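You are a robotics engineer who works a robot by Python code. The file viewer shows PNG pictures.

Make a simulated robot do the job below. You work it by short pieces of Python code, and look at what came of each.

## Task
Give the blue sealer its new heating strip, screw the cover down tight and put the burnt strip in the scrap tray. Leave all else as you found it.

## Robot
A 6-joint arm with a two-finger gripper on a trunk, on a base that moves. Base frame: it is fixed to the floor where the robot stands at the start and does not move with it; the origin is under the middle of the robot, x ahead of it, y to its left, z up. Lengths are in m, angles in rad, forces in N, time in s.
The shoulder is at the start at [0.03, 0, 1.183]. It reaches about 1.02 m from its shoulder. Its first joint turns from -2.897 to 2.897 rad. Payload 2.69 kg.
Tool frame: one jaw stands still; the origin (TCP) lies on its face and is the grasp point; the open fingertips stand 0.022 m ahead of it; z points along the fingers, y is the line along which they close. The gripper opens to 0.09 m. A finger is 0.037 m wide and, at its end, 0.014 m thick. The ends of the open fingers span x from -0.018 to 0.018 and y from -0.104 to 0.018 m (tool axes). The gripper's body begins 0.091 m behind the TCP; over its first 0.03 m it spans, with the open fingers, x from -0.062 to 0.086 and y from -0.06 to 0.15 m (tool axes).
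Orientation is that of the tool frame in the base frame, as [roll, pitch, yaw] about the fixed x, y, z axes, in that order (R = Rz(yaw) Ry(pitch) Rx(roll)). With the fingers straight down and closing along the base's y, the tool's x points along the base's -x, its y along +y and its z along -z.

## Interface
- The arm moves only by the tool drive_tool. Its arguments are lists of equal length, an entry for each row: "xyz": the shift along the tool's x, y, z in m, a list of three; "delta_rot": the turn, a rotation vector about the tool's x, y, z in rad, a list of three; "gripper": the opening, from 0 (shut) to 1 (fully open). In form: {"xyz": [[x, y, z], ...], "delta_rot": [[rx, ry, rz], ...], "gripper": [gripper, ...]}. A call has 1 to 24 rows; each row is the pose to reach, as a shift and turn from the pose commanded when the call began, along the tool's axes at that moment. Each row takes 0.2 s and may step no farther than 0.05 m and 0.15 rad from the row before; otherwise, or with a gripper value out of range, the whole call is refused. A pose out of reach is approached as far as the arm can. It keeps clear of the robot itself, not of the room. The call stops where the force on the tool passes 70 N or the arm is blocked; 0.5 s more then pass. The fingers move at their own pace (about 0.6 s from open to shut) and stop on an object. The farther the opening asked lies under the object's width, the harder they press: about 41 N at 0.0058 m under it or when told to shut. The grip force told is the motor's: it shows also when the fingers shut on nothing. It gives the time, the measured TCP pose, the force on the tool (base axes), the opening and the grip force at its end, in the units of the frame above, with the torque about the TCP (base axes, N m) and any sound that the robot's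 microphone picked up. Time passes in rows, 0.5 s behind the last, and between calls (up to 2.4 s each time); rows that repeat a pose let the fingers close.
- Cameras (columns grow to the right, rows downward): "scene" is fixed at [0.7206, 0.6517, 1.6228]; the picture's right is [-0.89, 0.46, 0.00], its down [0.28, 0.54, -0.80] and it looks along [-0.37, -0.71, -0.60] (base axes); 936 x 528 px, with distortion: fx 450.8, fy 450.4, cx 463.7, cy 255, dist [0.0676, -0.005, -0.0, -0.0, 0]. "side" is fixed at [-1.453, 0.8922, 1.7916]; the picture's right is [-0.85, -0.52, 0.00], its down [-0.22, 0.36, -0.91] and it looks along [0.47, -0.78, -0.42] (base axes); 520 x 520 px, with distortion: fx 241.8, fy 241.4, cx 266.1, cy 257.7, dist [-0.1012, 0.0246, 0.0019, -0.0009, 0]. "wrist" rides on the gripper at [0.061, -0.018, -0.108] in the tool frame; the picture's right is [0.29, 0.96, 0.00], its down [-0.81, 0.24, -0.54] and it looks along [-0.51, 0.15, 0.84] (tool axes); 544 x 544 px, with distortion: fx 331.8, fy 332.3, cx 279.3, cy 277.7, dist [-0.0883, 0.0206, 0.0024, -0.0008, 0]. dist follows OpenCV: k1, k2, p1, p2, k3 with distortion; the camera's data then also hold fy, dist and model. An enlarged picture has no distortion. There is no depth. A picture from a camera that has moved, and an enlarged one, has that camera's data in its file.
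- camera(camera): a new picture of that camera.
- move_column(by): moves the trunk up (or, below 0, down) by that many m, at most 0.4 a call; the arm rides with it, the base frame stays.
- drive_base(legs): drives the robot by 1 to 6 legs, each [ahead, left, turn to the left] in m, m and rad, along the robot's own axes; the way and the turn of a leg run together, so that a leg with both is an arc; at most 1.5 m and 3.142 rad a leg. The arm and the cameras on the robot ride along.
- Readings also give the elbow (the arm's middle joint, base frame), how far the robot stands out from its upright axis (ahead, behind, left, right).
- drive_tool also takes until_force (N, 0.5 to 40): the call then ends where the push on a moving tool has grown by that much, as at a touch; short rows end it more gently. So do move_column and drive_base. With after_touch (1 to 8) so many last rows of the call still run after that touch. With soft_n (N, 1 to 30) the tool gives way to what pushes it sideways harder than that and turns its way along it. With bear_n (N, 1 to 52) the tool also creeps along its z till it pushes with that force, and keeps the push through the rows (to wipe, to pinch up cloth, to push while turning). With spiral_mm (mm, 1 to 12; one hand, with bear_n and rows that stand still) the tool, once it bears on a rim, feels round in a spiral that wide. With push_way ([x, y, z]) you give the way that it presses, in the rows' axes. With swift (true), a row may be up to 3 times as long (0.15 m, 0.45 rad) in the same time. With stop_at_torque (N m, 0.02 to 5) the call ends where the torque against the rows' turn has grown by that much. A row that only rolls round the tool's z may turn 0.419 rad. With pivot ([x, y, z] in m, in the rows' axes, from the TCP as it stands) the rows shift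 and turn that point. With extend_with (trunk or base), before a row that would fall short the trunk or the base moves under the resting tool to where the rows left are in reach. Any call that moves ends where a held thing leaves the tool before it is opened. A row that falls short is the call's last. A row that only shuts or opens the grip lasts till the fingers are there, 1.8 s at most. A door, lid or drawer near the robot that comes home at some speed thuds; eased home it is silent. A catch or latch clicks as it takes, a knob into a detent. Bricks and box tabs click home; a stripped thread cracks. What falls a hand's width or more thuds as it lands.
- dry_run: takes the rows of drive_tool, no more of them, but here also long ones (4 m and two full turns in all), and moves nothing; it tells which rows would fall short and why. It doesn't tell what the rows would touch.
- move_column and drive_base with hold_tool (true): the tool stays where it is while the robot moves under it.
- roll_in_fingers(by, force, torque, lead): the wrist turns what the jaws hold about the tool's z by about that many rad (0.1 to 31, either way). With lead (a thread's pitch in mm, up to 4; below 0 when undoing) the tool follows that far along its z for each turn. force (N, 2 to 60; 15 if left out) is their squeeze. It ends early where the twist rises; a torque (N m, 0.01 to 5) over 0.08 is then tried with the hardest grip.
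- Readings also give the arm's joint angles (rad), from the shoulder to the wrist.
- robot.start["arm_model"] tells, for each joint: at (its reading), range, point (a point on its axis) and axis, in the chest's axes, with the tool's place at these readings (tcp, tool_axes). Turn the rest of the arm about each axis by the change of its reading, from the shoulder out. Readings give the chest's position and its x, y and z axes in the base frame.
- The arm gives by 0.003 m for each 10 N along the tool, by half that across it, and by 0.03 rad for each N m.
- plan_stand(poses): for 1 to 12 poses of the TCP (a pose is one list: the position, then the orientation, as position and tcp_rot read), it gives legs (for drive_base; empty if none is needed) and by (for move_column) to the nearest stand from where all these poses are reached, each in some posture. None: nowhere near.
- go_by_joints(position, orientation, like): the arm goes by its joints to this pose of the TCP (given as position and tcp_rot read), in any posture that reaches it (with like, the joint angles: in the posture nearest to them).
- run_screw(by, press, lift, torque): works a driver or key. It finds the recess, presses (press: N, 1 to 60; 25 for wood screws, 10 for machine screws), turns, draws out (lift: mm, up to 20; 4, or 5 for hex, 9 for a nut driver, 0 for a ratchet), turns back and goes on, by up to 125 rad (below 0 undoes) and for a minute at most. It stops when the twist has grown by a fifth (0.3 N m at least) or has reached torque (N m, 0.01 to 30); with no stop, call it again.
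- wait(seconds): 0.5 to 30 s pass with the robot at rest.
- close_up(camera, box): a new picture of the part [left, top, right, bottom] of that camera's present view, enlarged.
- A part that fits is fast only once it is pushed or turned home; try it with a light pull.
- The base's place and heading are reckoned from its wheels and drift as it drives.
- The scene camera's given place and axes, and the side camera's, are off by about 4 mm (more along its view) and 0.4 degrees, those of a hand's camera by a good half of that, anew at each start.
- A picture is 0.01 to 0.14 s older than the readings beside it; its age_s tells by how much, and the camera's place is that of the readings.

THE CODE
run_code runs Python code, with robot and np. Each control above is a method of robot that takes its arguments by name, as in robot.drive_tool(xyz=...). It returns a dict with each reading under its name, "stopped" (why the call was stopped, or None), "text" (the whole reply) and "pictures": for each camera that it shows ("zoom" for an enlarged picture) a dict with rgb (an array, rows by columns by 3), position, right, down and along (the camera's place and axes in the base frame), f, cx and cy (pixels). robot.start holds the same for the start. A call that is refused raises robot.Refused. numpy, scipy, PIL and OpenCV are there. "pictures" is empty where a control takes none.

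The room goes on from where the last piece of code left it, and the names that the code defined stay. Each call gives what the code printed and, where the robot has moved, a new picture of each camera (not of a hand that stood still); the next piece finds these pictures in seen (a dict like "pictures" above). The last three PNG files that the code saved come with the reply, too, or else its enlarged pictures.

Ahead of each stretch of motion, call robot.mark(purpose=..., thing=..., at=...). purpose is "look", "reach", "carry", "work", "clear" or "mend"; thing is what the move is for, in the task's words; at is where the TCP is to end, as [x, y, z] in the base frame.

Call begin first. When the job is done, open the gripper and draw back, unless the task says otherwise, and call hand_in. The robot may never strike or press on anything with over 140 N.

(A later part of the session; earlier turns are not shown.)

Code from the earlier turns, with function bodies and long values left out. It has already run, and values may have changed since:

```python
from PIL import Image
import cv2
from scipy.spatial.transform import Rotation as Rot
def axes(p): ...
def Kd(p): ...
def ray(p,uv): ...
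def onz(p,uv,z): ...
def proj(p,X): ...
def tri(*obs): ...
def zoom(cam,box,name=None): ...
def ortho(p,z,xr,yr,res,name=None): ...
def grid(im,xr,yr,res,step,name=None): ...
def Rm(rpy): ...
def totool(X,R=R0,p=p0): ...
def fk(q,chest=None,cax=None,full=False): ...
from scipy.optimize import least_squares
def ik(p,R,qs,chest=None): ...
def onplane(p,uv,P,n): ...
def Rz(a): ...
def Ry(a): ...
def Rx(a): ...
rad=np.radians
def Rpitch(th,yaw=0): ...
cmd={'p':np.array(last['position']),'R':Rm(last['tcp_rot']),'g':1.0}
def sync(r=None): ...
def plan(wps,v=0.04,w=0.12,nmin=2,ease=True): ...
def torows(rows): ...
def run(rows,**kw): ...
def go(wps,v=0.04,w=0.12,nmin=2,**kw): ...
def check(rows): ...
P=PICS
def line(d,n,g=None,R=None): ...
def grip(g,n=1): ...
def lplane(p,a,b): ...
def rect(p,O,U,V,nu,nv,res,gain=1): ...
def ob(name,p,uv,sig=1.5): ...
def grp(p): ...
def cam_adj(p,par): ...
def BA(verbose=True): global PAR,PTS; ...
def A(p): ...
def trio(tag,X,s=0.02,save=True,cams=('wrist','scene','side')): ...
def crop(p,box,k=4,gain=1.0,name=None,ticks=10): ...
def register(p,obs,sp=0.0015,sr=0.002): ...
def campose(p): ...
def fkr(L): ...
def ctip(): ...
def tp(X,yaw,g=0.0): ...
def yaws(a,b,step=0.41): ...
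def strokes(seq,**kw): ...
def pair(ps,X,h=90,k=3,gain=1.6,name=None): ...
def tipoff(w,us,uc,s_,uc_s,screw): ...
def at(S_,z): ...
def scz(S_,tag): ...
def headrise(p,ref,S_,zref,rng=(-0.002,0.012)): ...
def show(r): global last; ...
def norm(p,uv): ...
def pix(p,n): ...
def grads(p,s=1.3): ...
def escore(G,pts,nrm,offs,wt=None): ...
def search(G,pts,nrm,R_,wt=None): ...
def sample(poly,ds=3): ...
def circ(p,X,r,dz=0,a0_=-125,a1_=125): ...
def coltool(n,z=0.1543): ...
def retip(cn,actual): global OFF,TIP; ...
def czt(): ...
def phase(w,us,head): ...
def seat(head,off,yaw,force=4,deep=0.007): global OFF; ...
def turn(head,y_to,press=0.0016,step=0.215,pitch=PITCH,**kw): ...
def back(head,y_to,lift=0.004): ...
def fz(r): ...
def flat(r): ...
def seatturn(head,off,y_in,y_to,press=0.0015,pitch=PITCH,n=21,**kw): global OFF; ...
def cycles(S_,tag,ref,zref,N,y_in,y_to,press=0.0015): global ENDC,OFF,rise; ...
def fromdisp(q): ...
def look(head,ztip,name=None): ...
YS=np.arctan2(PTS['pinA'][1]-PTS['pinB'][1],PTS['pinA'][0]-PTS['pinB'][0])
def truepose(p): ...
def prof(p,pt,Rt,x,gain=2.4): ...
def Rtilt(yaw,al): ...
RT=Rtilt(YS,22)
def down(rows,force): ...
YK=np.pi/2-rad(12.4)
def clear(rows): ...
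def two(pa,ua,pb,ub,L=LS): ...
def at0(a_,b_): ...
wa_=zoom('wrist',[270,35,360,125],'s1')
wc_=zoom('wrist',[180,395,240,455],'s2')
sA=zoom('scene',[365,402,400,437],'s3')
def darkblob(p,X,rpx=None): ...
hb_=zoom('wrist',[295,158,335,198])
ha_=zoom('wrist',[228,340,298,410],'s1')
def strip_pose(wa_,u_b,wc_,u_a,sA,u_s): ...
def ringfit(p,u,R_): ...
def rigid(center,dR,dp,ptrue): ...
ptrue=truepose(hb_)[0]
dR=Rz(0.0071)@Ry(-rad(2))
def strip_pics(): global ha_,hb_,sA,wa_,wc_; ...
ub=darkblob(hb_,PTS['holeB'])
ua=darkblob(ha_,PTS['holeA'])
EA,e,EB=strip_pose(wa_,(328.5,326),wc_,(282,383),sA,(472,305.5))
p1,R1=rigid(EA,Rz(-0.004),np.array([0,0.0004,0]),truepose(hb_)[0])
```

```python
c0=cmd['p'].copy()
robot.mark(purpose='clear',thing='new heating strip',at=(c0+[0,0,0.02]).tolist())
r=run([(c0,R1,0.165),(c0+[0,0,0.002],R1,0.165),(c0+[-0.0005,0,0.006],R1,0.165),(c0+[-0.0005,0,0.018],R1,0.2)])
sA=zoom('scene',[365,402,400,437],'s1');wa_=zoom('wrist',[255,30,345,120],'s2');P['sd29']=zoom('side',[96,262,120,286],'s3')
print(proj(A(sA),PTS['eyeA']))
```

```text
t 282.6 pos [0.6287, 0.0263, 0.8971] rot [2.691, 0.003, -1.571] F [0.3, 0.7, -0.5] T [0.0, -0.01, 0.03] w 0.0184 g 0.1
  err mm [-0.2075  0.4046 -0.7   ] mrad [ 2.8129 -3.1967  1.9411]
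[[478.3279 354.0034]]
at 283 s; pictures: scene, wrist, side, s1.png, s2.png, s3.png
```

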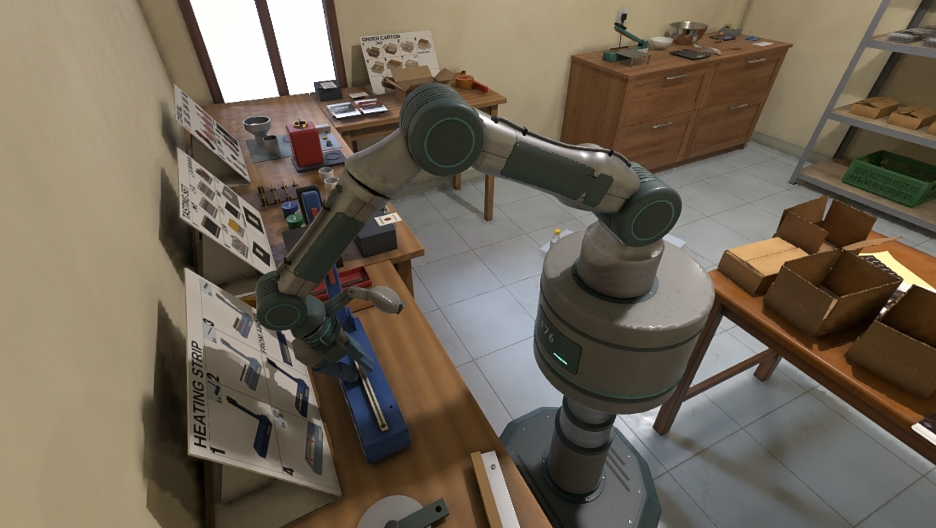

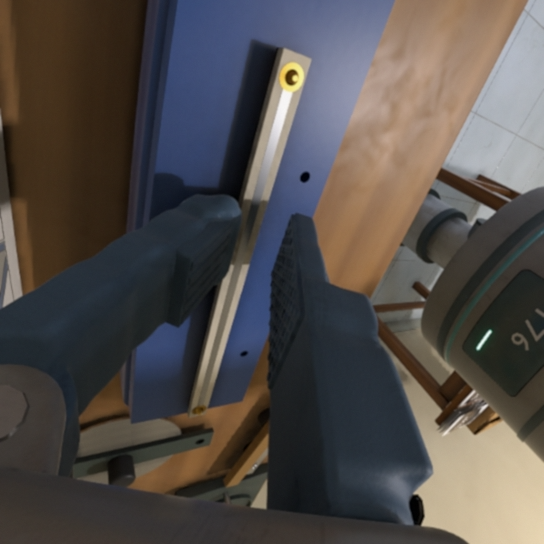

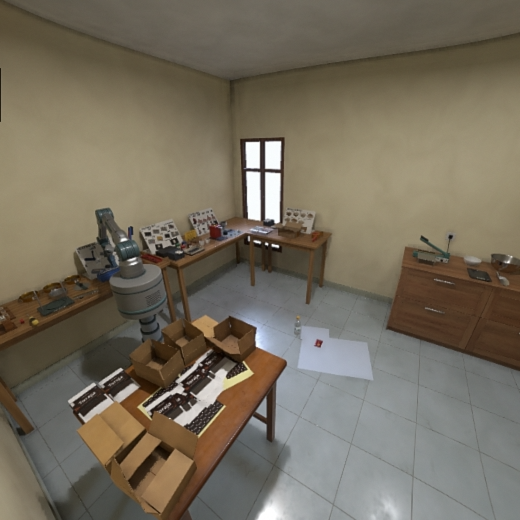

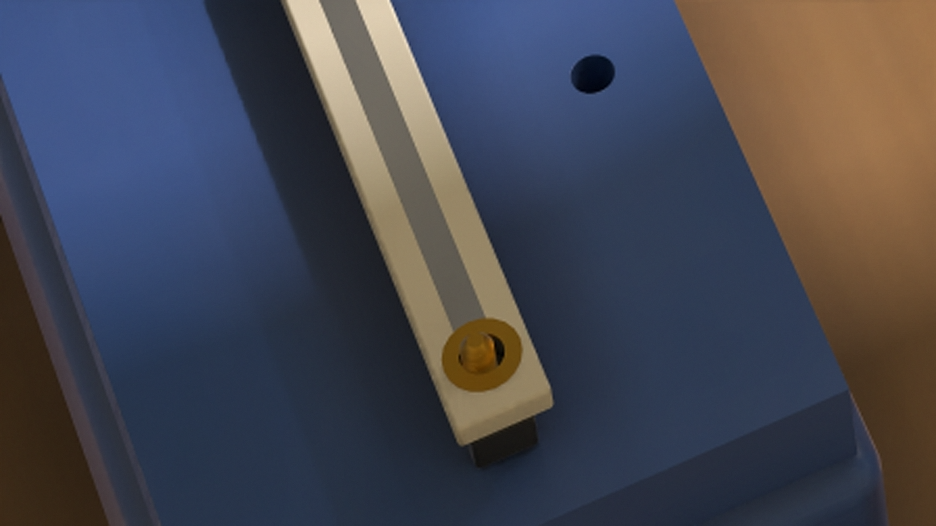

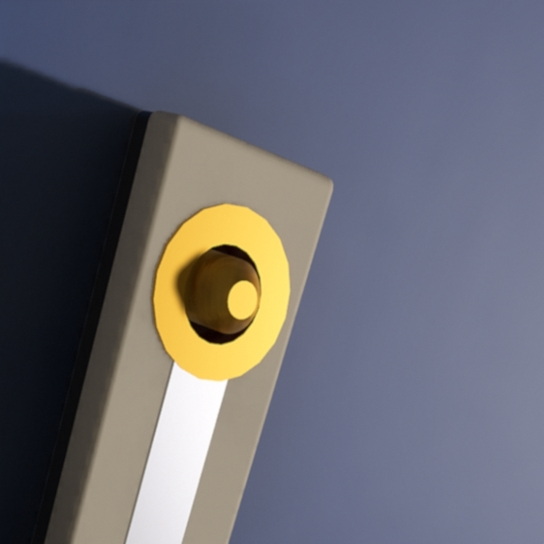

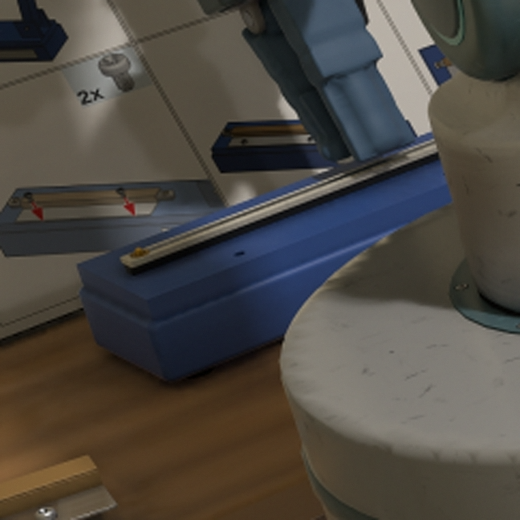

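```python
RK2=Rm([2.756,-0.007,-1.784]);PK2=np.array([0.5096,0.3472,0.8391])
robot.mark(purpose='reach',thing='cover',at=PK2.tolist())
rows=plan([([0.612,0.075,0.915],Rtilt(YS,24),0.22),([0.545,0.25,0.905],Rtilt(YK+0.07,22),0.26),(PK2+[0.001,-0.008,0.034],RK2,0.27),(PK2+[-0.001,0,0.014],RK2,0.27)],v=0.04)
r=run(rows)
P['w30']=robot.camera(camera='wrist')['pictures']['wrist']
wa_=zoom('wrist',[270,0,420,150]);wc_=zoom('wrist',[180,300,280,400])
Image.fromarray(np.clip(np.hstack([wa_['rgb'],wc_['rgb']]).astype(float)*1.5,0,255).astype('u1')).save('s1.png')
Image.fromarray(P['w18a']['rgb']).save('s2.png')
crop(P['w18'],(185,310,285,400),6,1.5,'s3');
```

```text
t 286.0 pos [0.5083, 0.3479, 0.8531] rot [2.755, -0.009, -1.782] F [0.1, 0.1, -0.6] T [-0.03, -0.01, -0.03] w 0.0246 g 0.0
  err mm [-0.3  0.7  0. ] mrad [-1.7445  1.3988  1.992 ]
at 286 s; pictures: scene, wrist, side, s1.png, s2.png, s3.png
```

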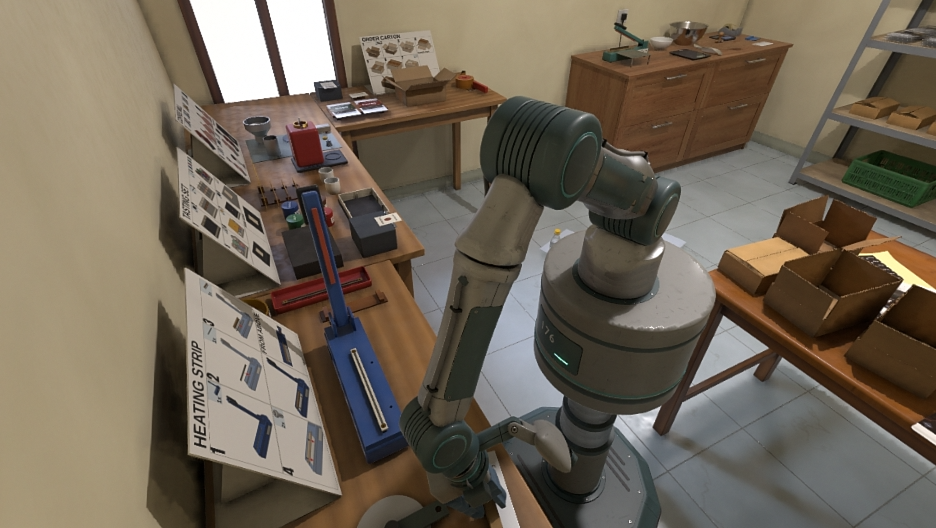

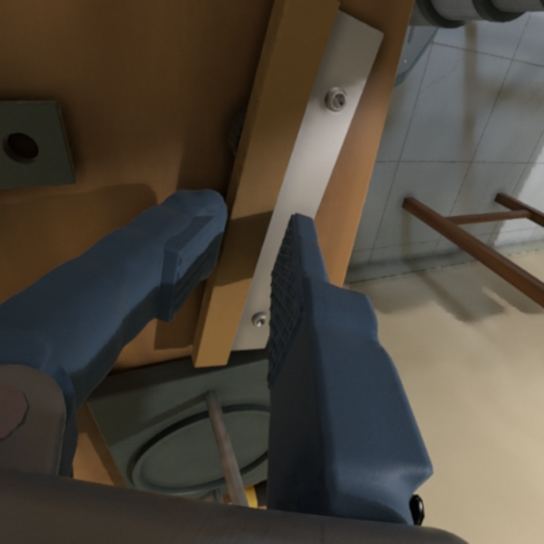

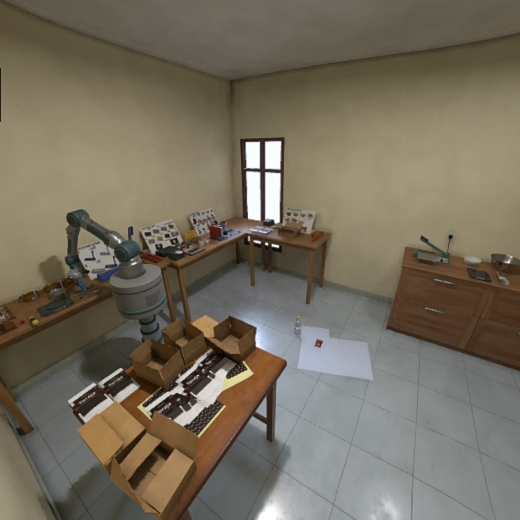

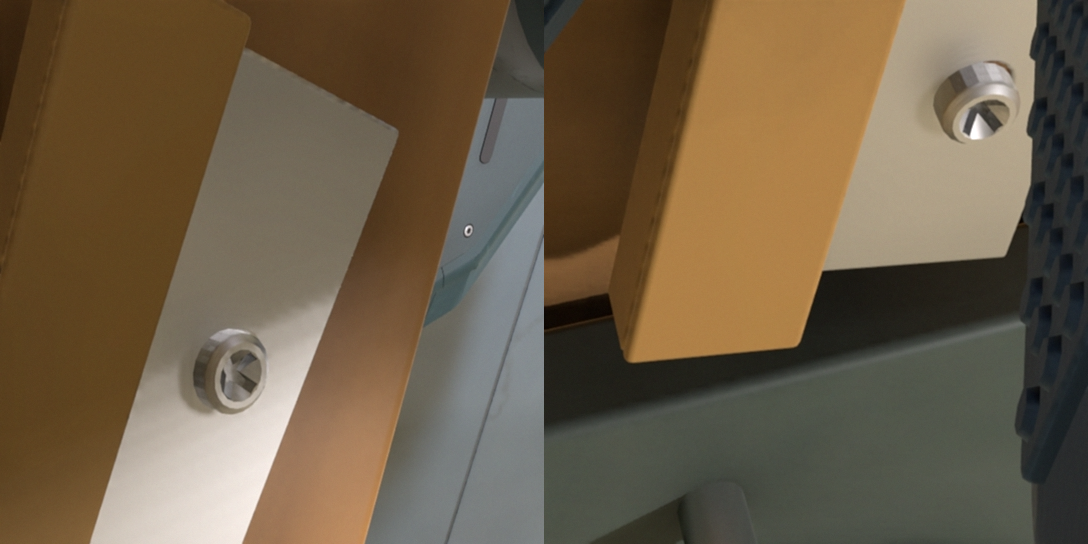

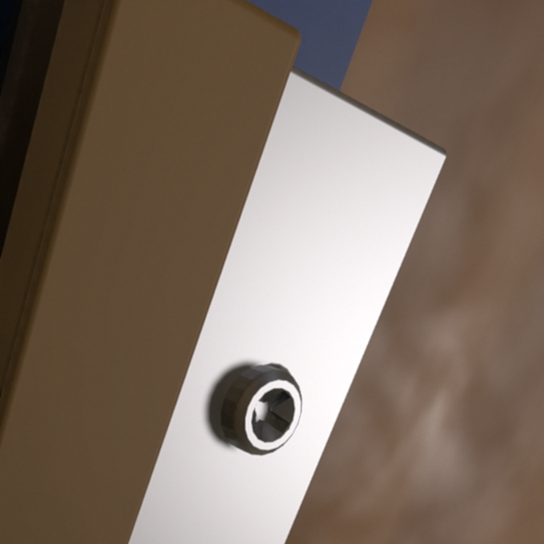

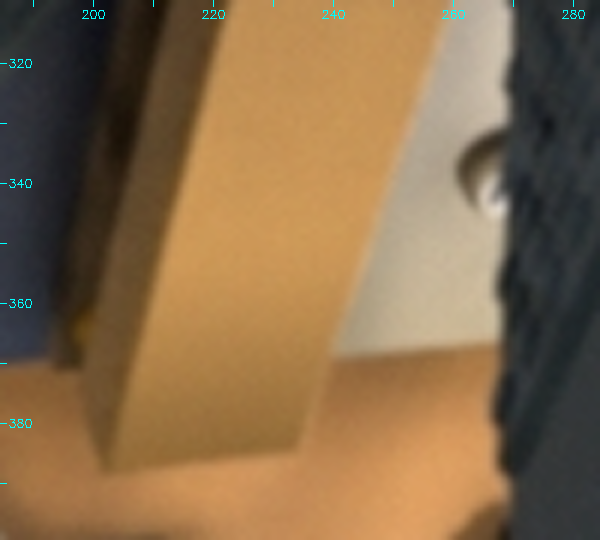

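```python
LC=0.1762
e1,e2=two(P['w18a'],(300,36),P['w18'],(234,384.7),LC);p_,R_=truepose(P['w18']);k1,k2=totool(e1,R_,p_),totool(e2,R_,p_)
e1,e2=two(wa_,(251,17),wc_,(255,347),LC);p_,R_=truepose(wa_);m1,m2=totool(e1,R_,p_),totool(e2,R_,p_)
print(k1,k2,m1,m2,e1,e2);mv=R_@((m1+m2-k1-k2)/2);print('move',mv)
zc_=e1[2];cB=onz(A(wa_),(399,130),zc_-0.0103);cA=onz(A(wc_),(461,257),zc_-0.0103);dd=(cA-cB)/np.linalg.norm(cA-cB);uu=np.array([dd[1],-dd[0],0])
for n,X in[('B',onz(A(wa_),(241,376),zc_-0.0063)),('A',onz(A(wc_),(438,119),zc_-0.0063))]: print(n,'u',(X-cB)@uu*1e3,'s',(X-cB)@dd*1e3)
d0=(PTS['plA']-PTS['plB'])/np.linalg.norm(PTS['plA']-PTS['plB']);u0_=np.array([d0[1],-d0[0],0])
for n in('holeB','holeA'): print(n,(PTS[n]-PTS['plB'])@u0_*1e3,(PTS[n]-PTS['plB'])@d0*1e3)
print(np.linalg.norm(cA-cB))
c0=cmd['p'].copy();g0=c0+mv
r=run([(c0+mv*[0.6,0.6,0.25],RK2,0.27),(c0+mv*[0.7,0.8,0.6],RK2,0.27),(c0+mv*[0.8,1,0.9],RK2,0.27),(g0,RK2,0.27)],until_force=3)
wa2=zoom('wrist',[280,0,430,150]);wc2=zoom('wrist',[180,310,280,410])
Image.fromarray(np.clip(np.hstack([wa2['rgb'],wc2['rgb']]).astype(float)*1.5,0,255).astype('u1')).save('s1.png')
```

```text
[0.0883 0.002  0.0129] [-0.0879  0.0012  0.012 ] [ 0.0897 -0.0044  0.0254] [-0.0865 -0.0051  0.0241] [0.4858 0.2611 0.8289] [0.5239 0.4332 0.8289]
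move [ 0.0009 -0.0017 -0.0138]
B u 11.872054384049413 s 29.10456201083372
A u 12.131571359533842 s 149.3984258829307
holeB 11.038982940173941 27.6537138333973
holeA 10.959381369004756 148.0303558735979
0.17594156426720953
t 287.6 pos [0.5107, 0.3462, 0.8407] rot [2.755, -0.009, -1.782] F [-0.1, 0.3, 0.3] T [-0.01, 0.01, 0.01] w 0.0246 g 0.1
  >> ["stopped in row 4: the force on the tool changed by as much as was asked; the commanded pose now lies on the row's line, as far along as the tool got"]
at 288 s; pictures: scene, wrist, side, s1.png
```

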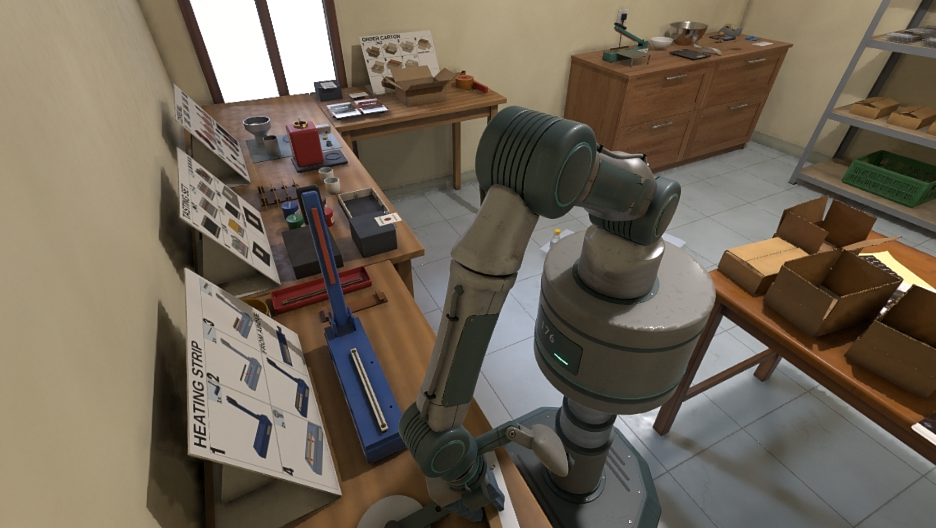

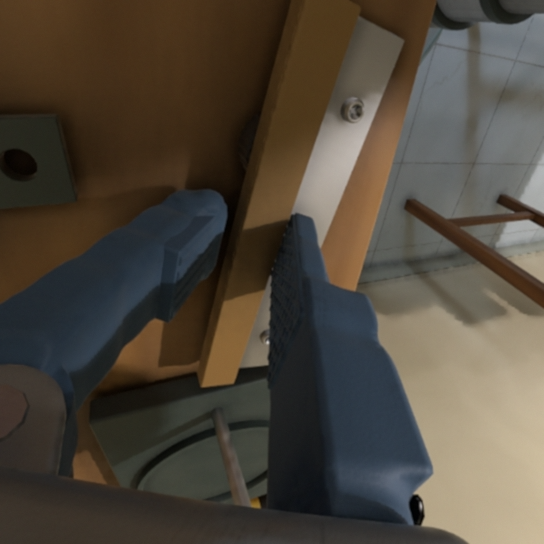

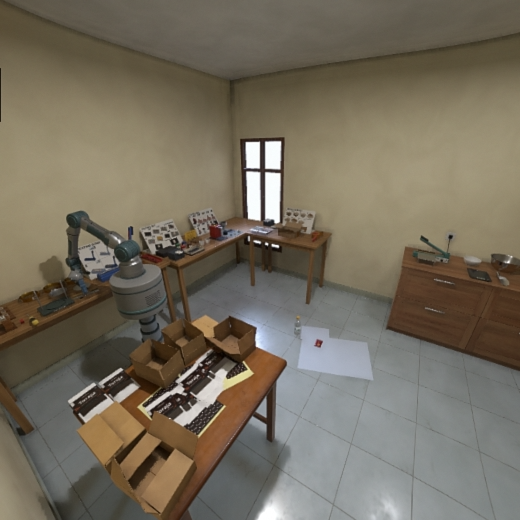

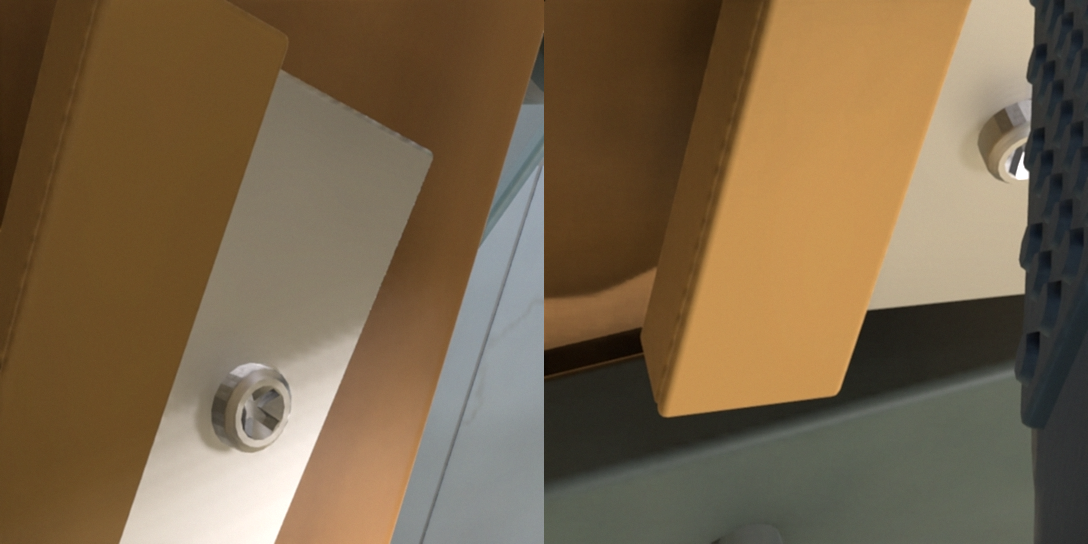

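```python
cmd['p']=g0+[-0.0001,0,0.001];cmd['R']=RK2
c0=cmd['p'].copy()
r=run([(c0,RK2,0.22),(c0+[0,0,-0.0008],RK2,0.14),(c0+[0,0,-0.0008],RK2,0.14)])
assert 0.015<r['gripper_width']<0.0205 and r['grip_force']>15
wa2=zoom('wrist',[280,0,430,150]);wc2=zoom('wrist',[180,310,280,410])
Image.fromarray(np.clip(np.hstack([wa2['rgb'],wc2['rgb']]).astype(float)*1.5,0,255).astype('u1')).save('s1.png')
HC=np.array([0.6255,0.0585,0.904])
robot.mark(purpose='carry',thing='cover',at=[0.6255,0.0595,0.884])
rows=plan([(c0+[0.001,-0.002,0.028],None,None),([0.55,0.24,0.915],Rtilt(YK+0.07,22),None),([0.612,0.09,0.925],RT,None),(HC,RT,None)],v=0.026)
r=run(rows)
def cover_pics():
    global wa_,wc_,sA,sB,sD
    wa_=zoom('wrist',[280,0,430,150]);wc_=zoom('wrist',[125,300,285,460]);sA=zoom('scene',[368,392,410,434]);sB=zoom('scene',[352,338,388,374]);sD=zoom('side',[96,262,120,286])
    Image.fromarray(np.clip(np.hstack([wa_['rgb'],wc_['rgb']]).astype(float)*1.3,0,255).astype('u1')).save('s2.png')
    Image.fromarray(np.clip(np.hstack([sA['rgb'][:,200:760],sB['rgb'][:,200:760]]).astype(float)*1.4,0,255).astype('u1')).save('s3.png')
cover_pics()
```

```text
t 288.8 pos [0.5095, 0.3465, 0.8401] rot [2.751, -0.009, -1.79] F [-1.2, -0.4, 2.9] T [0.14, 0.05, 0.03] w 0.0168 g 33.4
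  err mm [0.1337 1.0206 0.5899] mrad [-0.8809  5.3125 -6.04  ]
t 292.9 pos [0.6265, 0.0587, 0.9049] rot [2.757, -0.003, -1.579] F [-0.1, 0.4, -1.1] T [0.01, 0.0, 0.04] w 0.0168 g 32.6
  err mm [1.  0.2 0.9] mrad [-2.9958  0.6404 -2.9515]
at 293 s; pictures: scene, wrist, side, s1.png, s2.png, s3.png
```

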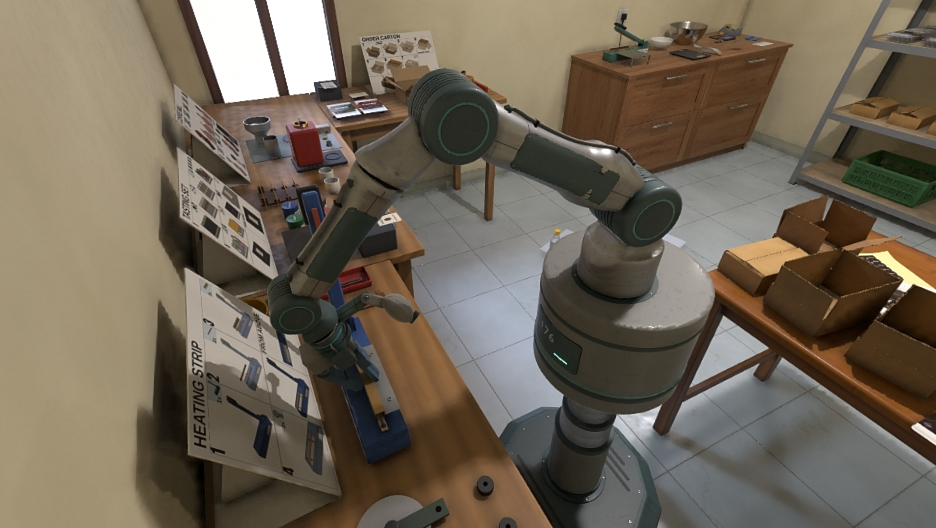

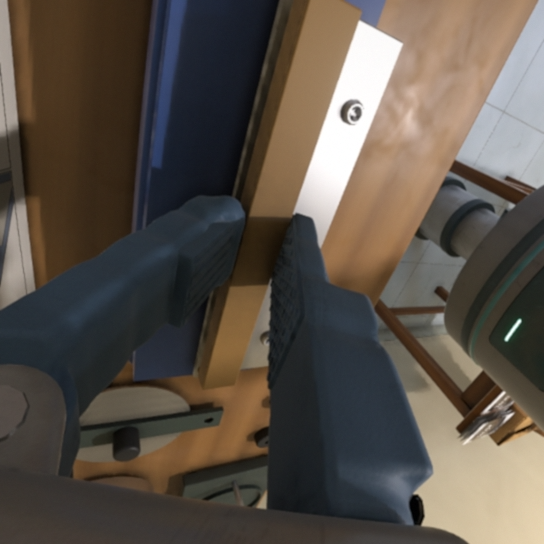

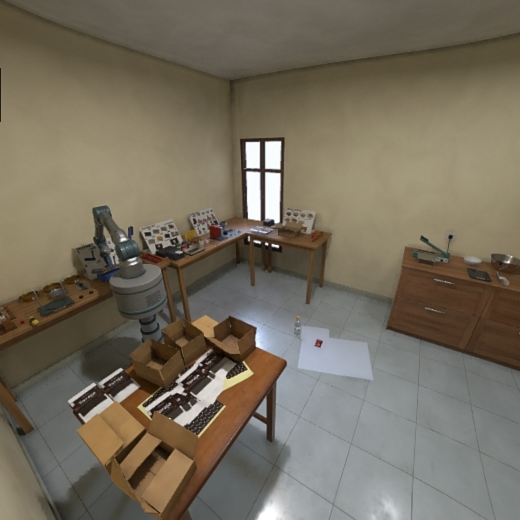

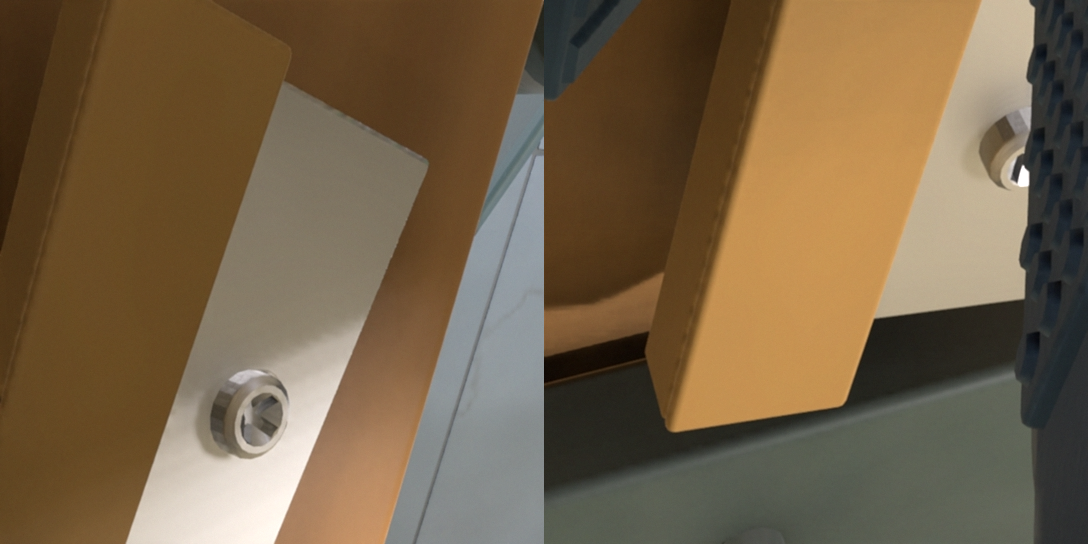

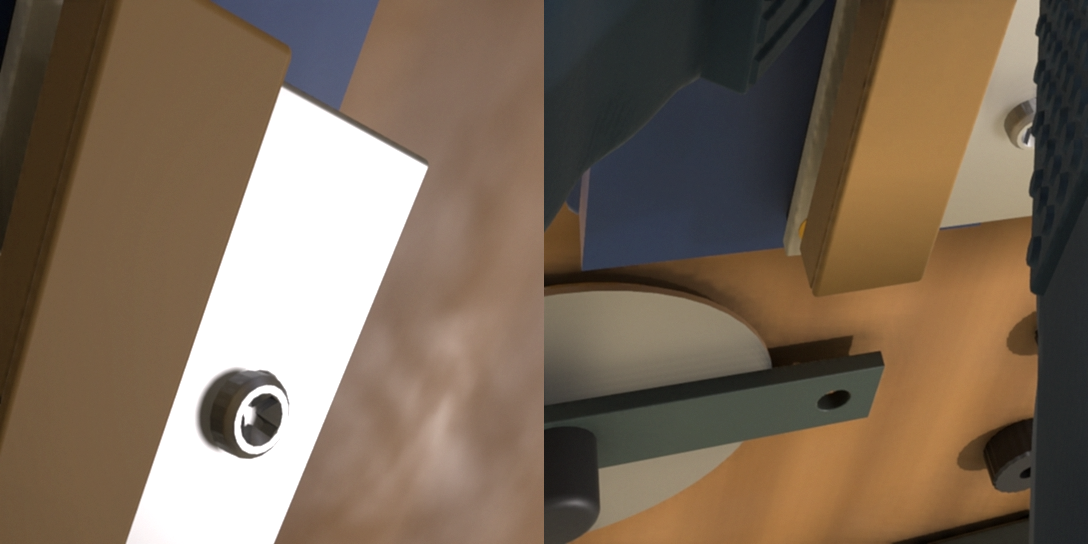

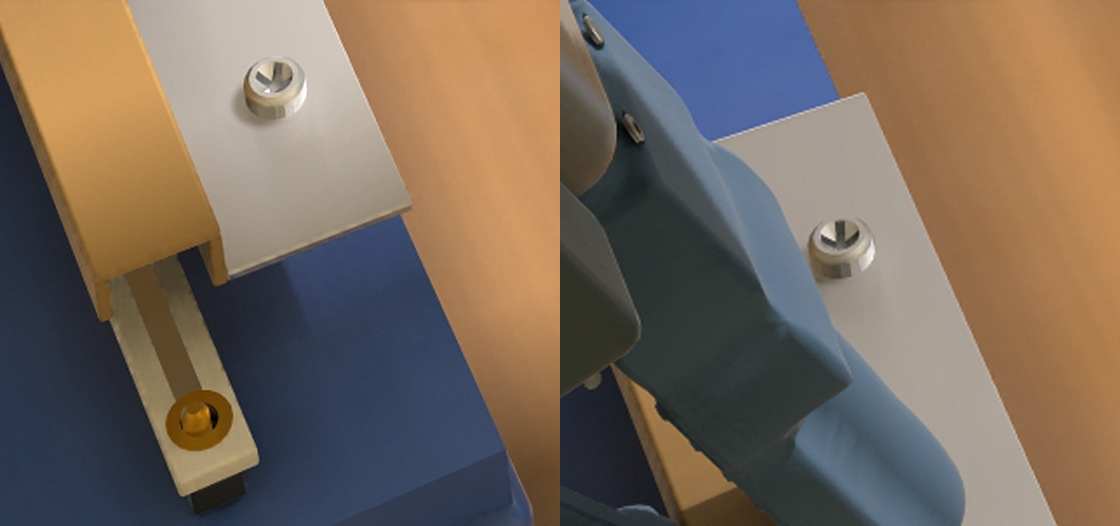

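```python
DF=np.mean([onz(A(P['w13b']),(31,231),0.8594),onz(A(P['w2a']),(376,510),0.8594)],0);print(DF,onz(A(P['w13b']),(31,231),0.8594))
DE=[onz(A(P['w21a']),(479,0),0.8594),onz(A(P['w21a']),(274,543),0.8594)];print(DE)
CP={k:PTS[k].copy() for k in('plA','plB','chA_far','chA_near','chB_near','chB_far')};CC=(PTS['scrA']+PTS['scrB'])/2
def fitcover(obs,fixed,edge,scr):
    g=grp(wa_)
    def T(x,X): return Rot.from_rotvec(x[3:6]).as_matrix()@(X-CC)+CC+x[:3]
    def sc_(x): return {'A':T(x,PTS['scrA']+[x[12],x[13],0]),'B':T(x,PTS['scrB']+[x[14],x[15],0])}
    def f(x):
        PAR[g]=x[6:12];res=[]
        for n,p,uv,s in obs: res+=list((proj(A(p),T(x,CP[n]))[0]-uv)/s)
        for X,p,uv,s in fixed: res+=list((proj(A(p),X)[0]-uv)/s)
        for p,uv in edge:
            a_,b_=proj(A(p),DE);t=(b_-a_)/np.linalg.norm(b_-a_);res.append((np.array(uv)-a_)@[-t[1],t[0]]/1.5)
        for n,p,uv,s in scr: res+=list((proj(A(p),sc_(x)[n])[0]-uv)/s)
        return np.r_[res,x[6:9]/0.002,x[9:12]/0.002,(x[12:]-[0.0011,0.0013,0.0009,0.0014])/0.0005]
    s=least_squares(f,np.r_[0,0,0.01,np.zeros(13)],x_scale=1e-3);x=s.x;f(x)
    print('shift',x[:3]*1e3,'rot deg',np.degrees(x[3:6]),'cam',x[6:12]*1e3,'screws in holes',x[12:]*1e3);print(s.fun.round(1))
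    h=sc_(x);Rr=Rot.from_rotvec(x[3:6]).as_matrix()
    for n in'AB': print(n,'head',(h[n]-PTS['hole'+n])*1e3,'tip',(h[n]-Rr[:,2]*0.014-PTS['hole'+n])*1e3)
    return x,h,Rr
WOB=lambda:[('plB',wa_,(429,166),2),('chB_near',wa_,(291,49),4),('chA_near',wc_,(377,280),3),('chA_far',wc_,(272,296),3)]
x,h,Rr=fitcover(WOB()+[('plA',sA,(611,206),1.5),('chA_near',sA,(419,229),3),('chA_far',sA,(294,281),3),('plB',sB,(503,93),1.5)],
  [(DF,wc_,(38,269),1.5),(PTS['barhole'],wc_,(290,399),1.5)],[(wa_,(378,0)),(wa_,(340,110))],[('A',sA,(474,77),1),('B',sB,(481,236),1),('B',wa_,(261,420),1.5)])
im=sD['rgb'].copy();im=cv2.resize(im,None,fx=2,fy=2)
for X in list(h.values())+[Rr@(CP['plA']-CC)+CC+x[:3],PTS['holeA']]:
    u=proj(A(sD),X)[0]*2+0.5;cv2.circle(im,(int(round(u[0])),int(round(u[1]))),2,(255,0,0),-1)
Image.fromarray(im[200:700]).save('s1.png')
```

```text
[0.6726 0.177  0.8594] [0.6725 0.1768 0.8594]
[array([ 0.5914, -0.0634,  0.8594]), array([ 0.5914, -0.0022,  0.8594])]
shift [-1.4202 -1.4297 20.0021] rot deg [ 0.3944 -2.3338 -0.5259] cam [ 1.5749 -0.3652 -0.5553 -0.1899 -0.6612 -1.0116] screws in holes [0.8555 0.9357 1.0845 1.1215]
[-0.7 -0.5  0.5 -0.   0.  -0.5 -0.8  0.1 -0.4 -1.   0.6  1.3  0.5 -0.5  0.5  0.3  0.4 -0.1 -0.6  0.2  0.4 -0.7 -0.   0.3 -0.4  0.   0.7  0.6  0.8 -0.2 -0.3
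 -0.1 -0.3 -0.5 -0.5 -0.7  0.4 -0.6]
A head [-0.1566 -0.4222 26.5575] tip [ 0.4139 -0.3285 12.5694]
B head [-1.0471 -0.2004 25.6621] tip [-0.4766 -0.1067 11.674 ]
at 293 s; pictures: s1.png
```

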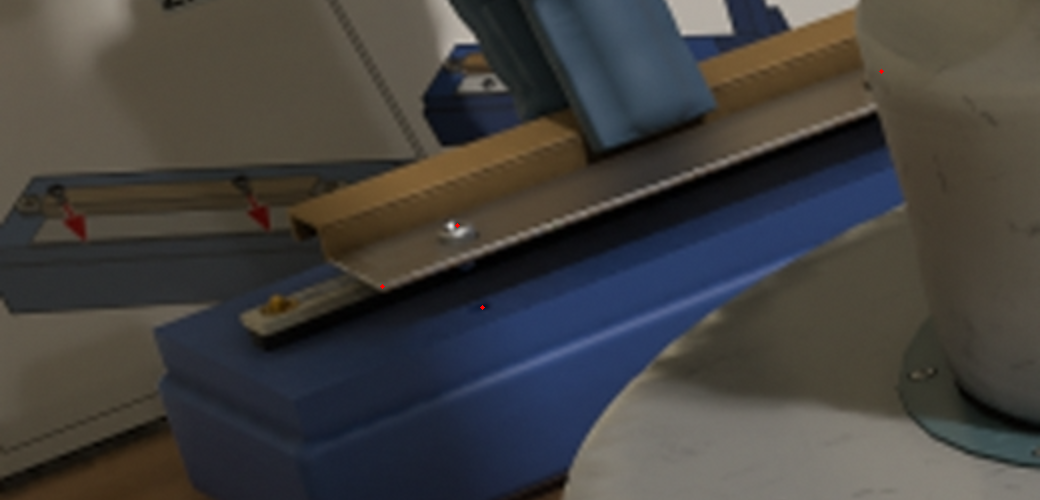

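```python
mid=(h['A']+h['B'])/2-Rr[:,2]*0.014
dR=Rot.from_rotvec(rad([-0.35,1.7,0.42])).as_matrix()
p1,R1=rigid(mid,dR,np.array([0.00015,0.0003,-0.0095]),truepose(wa_)[0])
r=go([(p1,R1,None)],nmin=4,until_force=4)
cover_pics()
```

```text
t 294.2 pos [0.6271, 0.0596, 0.8933] rot [2.729, -0.007, -1.572] F [-0.3, -0.5, -0.6] T [-0.01, 0.02, -0.03] w 0.0168 g 33.0
  err mm [ 0.4793  0.4337 -0.5263] mrad [-0.8447 -1.0413 -3.366 ]
at 294 s; pictures: scene, wrist, side, s2.png, s3.png
```

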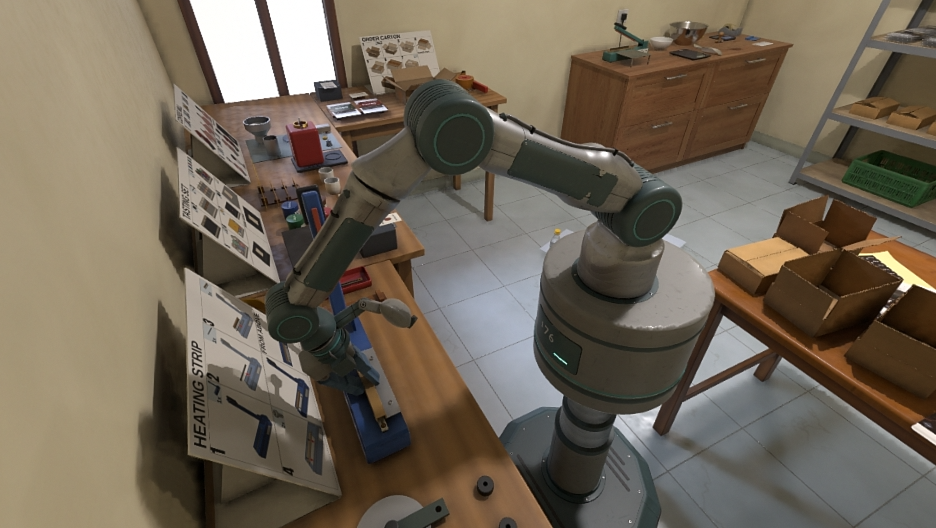

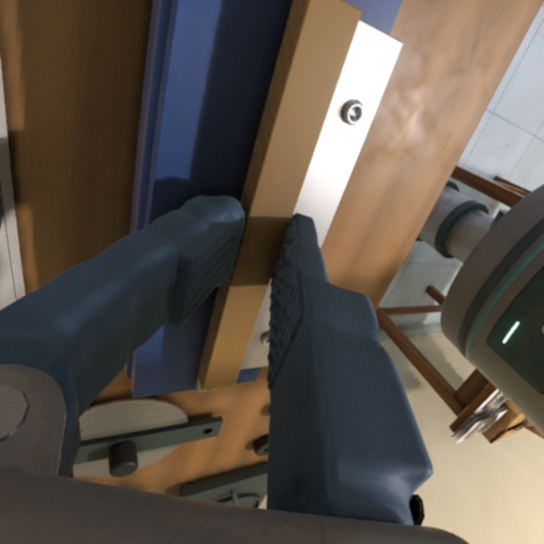

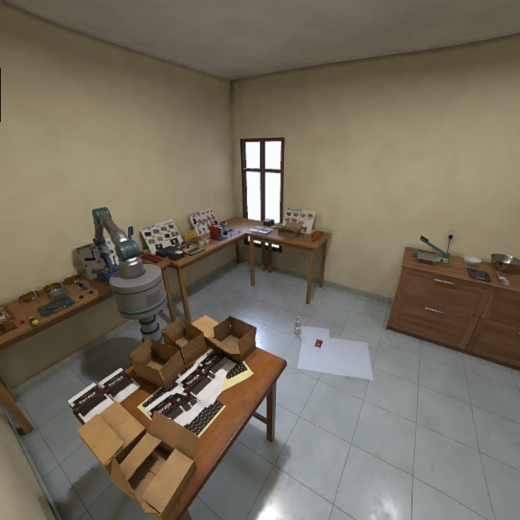

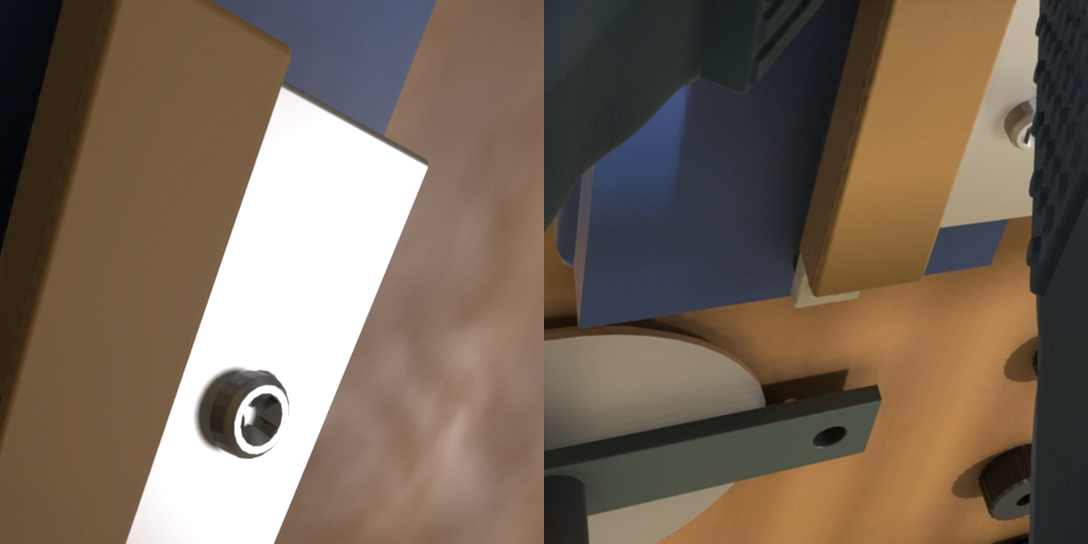

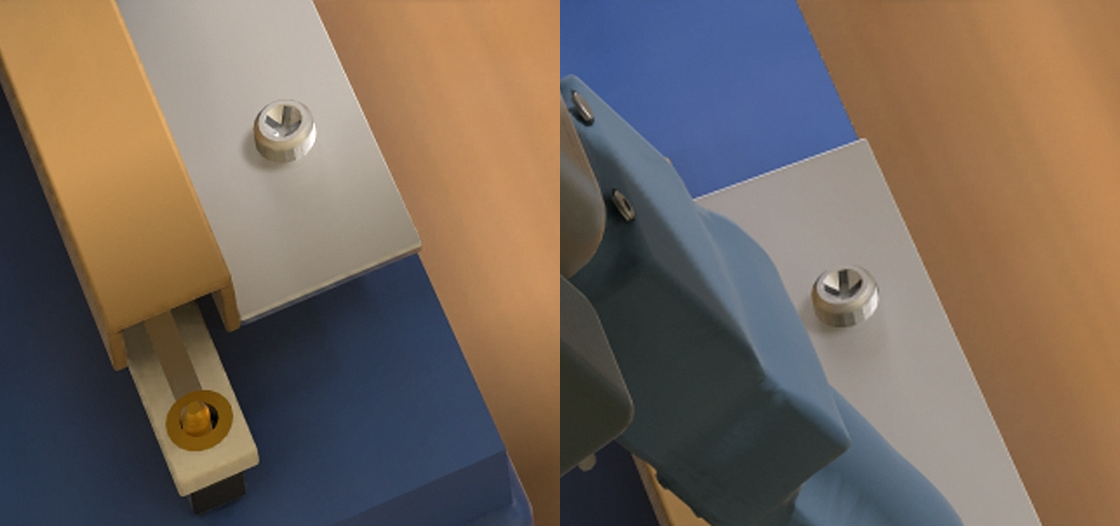

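```python
x,h,Rr=fitcover(WOB()+[('plA',sA,(622,246),1.5),('chA_near',sA,(431,276),3),('chA_far',sA,(309,330),3),('plB',sB,(504,138),1.5)],
  [(DF,wc_,(34,327),1.5),(PTS['deckA'],wc_,(447,265),1.5),(PTS['barhole'],wc_,(285.5,436.5),1.5)],[(wa_,(437,0)),(wa_,(385,132))],[('A',sA,(484,120),1),('B',sB,(484.5,284),1),('B',wa_,(261,420),1.5)])
```

```text
shift [-1.2014 -1.577   9.4247] rot deg [ 0.0369 -0.7253  0.0777] cam [ 0.2943  0.1264 -0.8117  0.3238 -1.8361  0.2945] screws in holes [0.815  1.0044 1.0304 1.066 ]
[-0.4 -0.4  0.6  0.2  0.4 -0.8 -0.3 -0.2 -0.6 -1.1  0.6  1.1  0.1 -0.3  0.4  0.7  0.5  0.9 -0.7 -0.4 -0.5 -0.1 -0.9 -0.2 -0.1  0.3 -0.7  0.4  1.3  0.6  0.1
  0.1 -0.4  0.2 -0.9  0.1 -0.6 -0.6  0.3 -0.7]
A head [-0.6123 -0.4847 15.5549] tip [-0.4351 -0.4756  1.556 ]
B head [-0.2686 -0.3986 15.4411] tip [-0.0914 -0.3895  1.4422]
at 294 s; pictures: none, as the robot has not moved
```

```python
p1=cmd['p']+[0.0003,0.0005,0]
r=down([(p1+[0,0,-dz],R1,0.14) for dz in(0.0003,0.0012,0.0022,0.0033,0.0045)],3)
cover_pics()
```

```text
t 295.6 pos [0.6278, 0.061, 0.8883] rot [2.729, -0.007, -1.572] F [0.0, 0.2, -0.5] T [0.0, -0.03, 0.04] w 0.0168 g 32.7
  err mm [ 0.8793  1.3337 -1.0263] mrad [-0.8447 -1.0413 -3.366 ]
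at 296 s; pictures: scene, wrist, side, s2.png, s3.png
```

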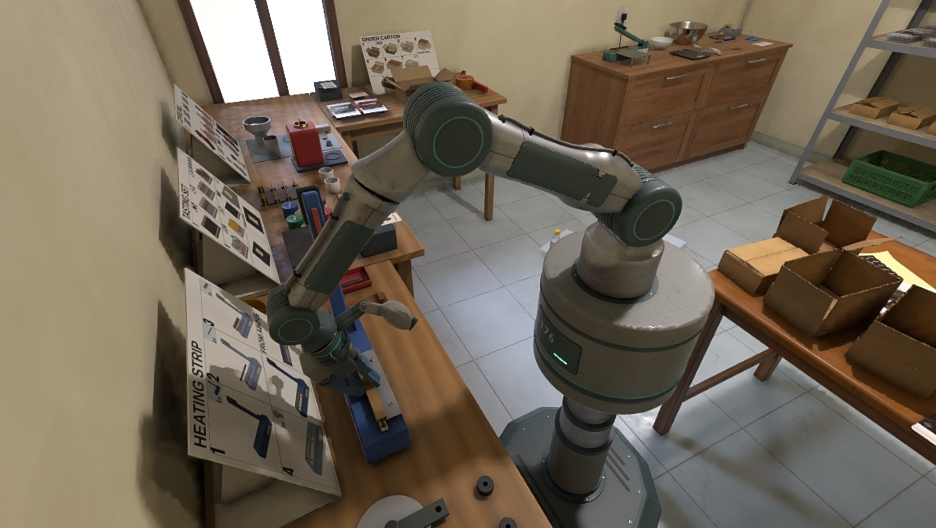

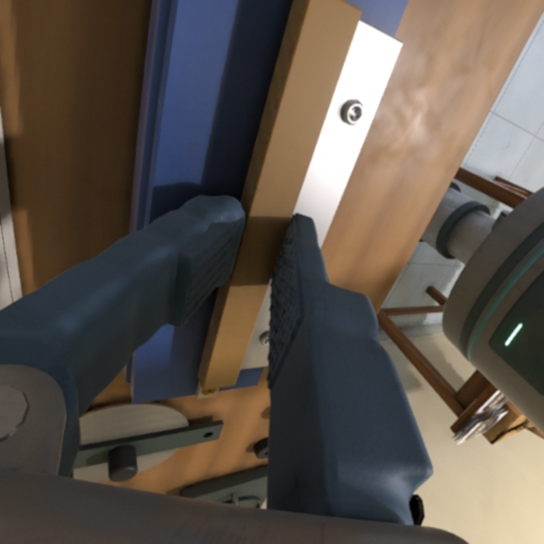

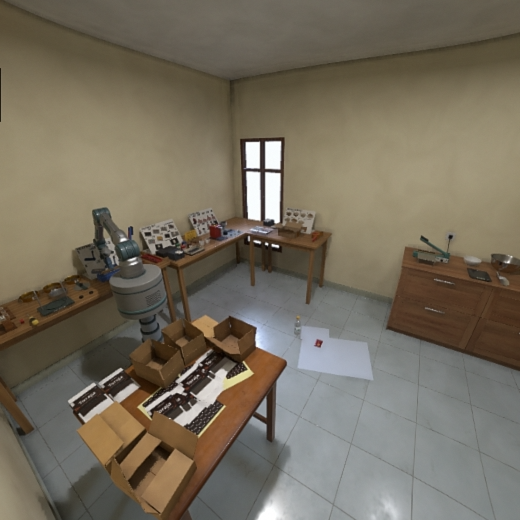

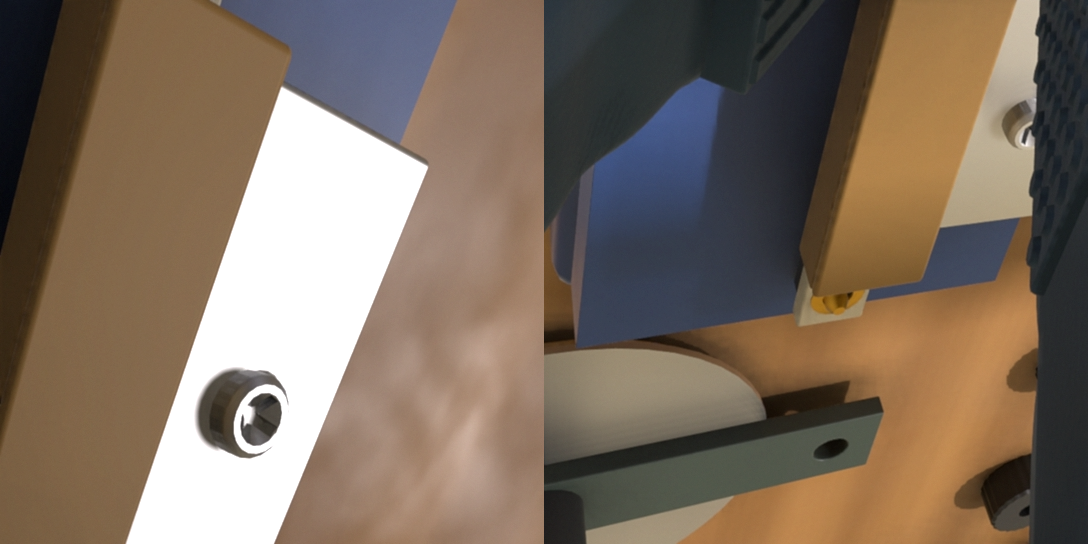

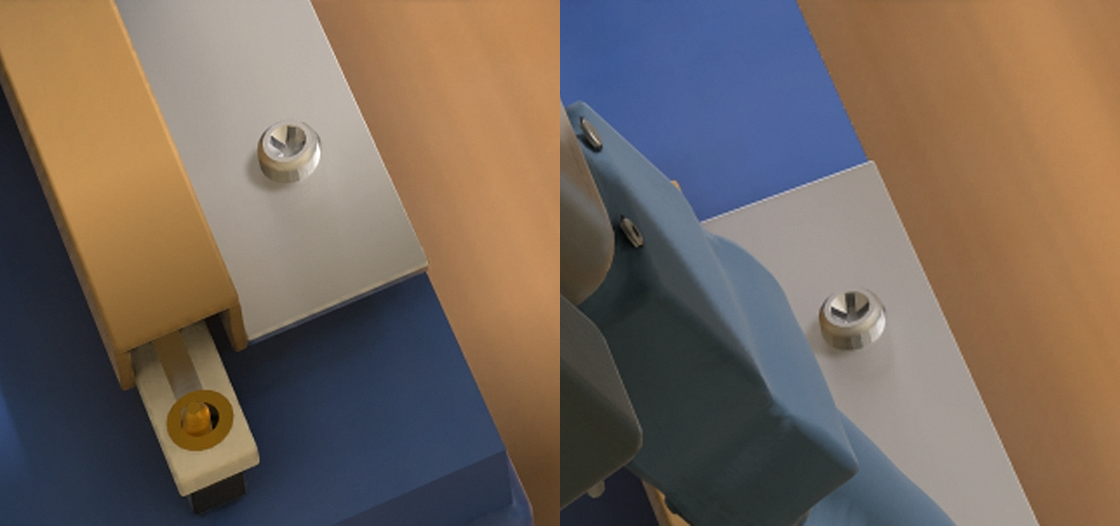

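```python
p1=cmd['p'].copy()
r=down([(p1+[0.0011*s,0.0010*s,-dz],R1,0.14) for dz,s in((0.001,0.2),(0.002,0.7),(0.003,1),(0.004,1),(0.0052,1),(0.0065,1),(0.008,1))],3)
c0=cmd['p'].copy()
robot.mark(purpose='clear',thing='cover',at=(c0+[0,0,0.02]).tolist())
r=run([(c0,R1,0.235),(c0+[-0.0003,0,0.002],R1,0.235),(c0+[-0.0006,0,0.007],R1,0.24),(c0+[-0.0006,0,0.02],R1,0.28)])
cover_pics()
for p,k in((sA,'plA'),(sB,'plB')): print(proj(A(p),[PTS[k],PTS['scr'+k[-1]]+[0,0,0.004]]))
```

```text
t 297.7 pos [0.6282, 0.0617, 0.8852] rot [2.729, -0.007, -1.572] F [1.1, -0.3, -1.0] T [0.01, -0.04, -0.05] w 0.0168 g 32.9
  >> ["stopped in row 7: the force on the tool changed by as much as was asked; the commanded pose now lies on the row's line, as far along as the tool got"]
t 299.4 pos [0.6292, 0.0605, 0.9046] rot [2.726, -0.004, -1.571] F [0.5, 1.1, -0.7] T [0.0, 0.02, 0.01] w 0.0251 g 0.1
  err mm [ 1.7793 -0.1663 -0.6   ] mrad [ 2.1529  1.9611 -2.3828]
[[622.2277 293.0731]
 [485.8268 146.262 ]]
[[508.8465 190.7367]
 [488.9088 311.9416]]
at 299 s; pictures: scene, wrist, side, s2.png, s3.png
```

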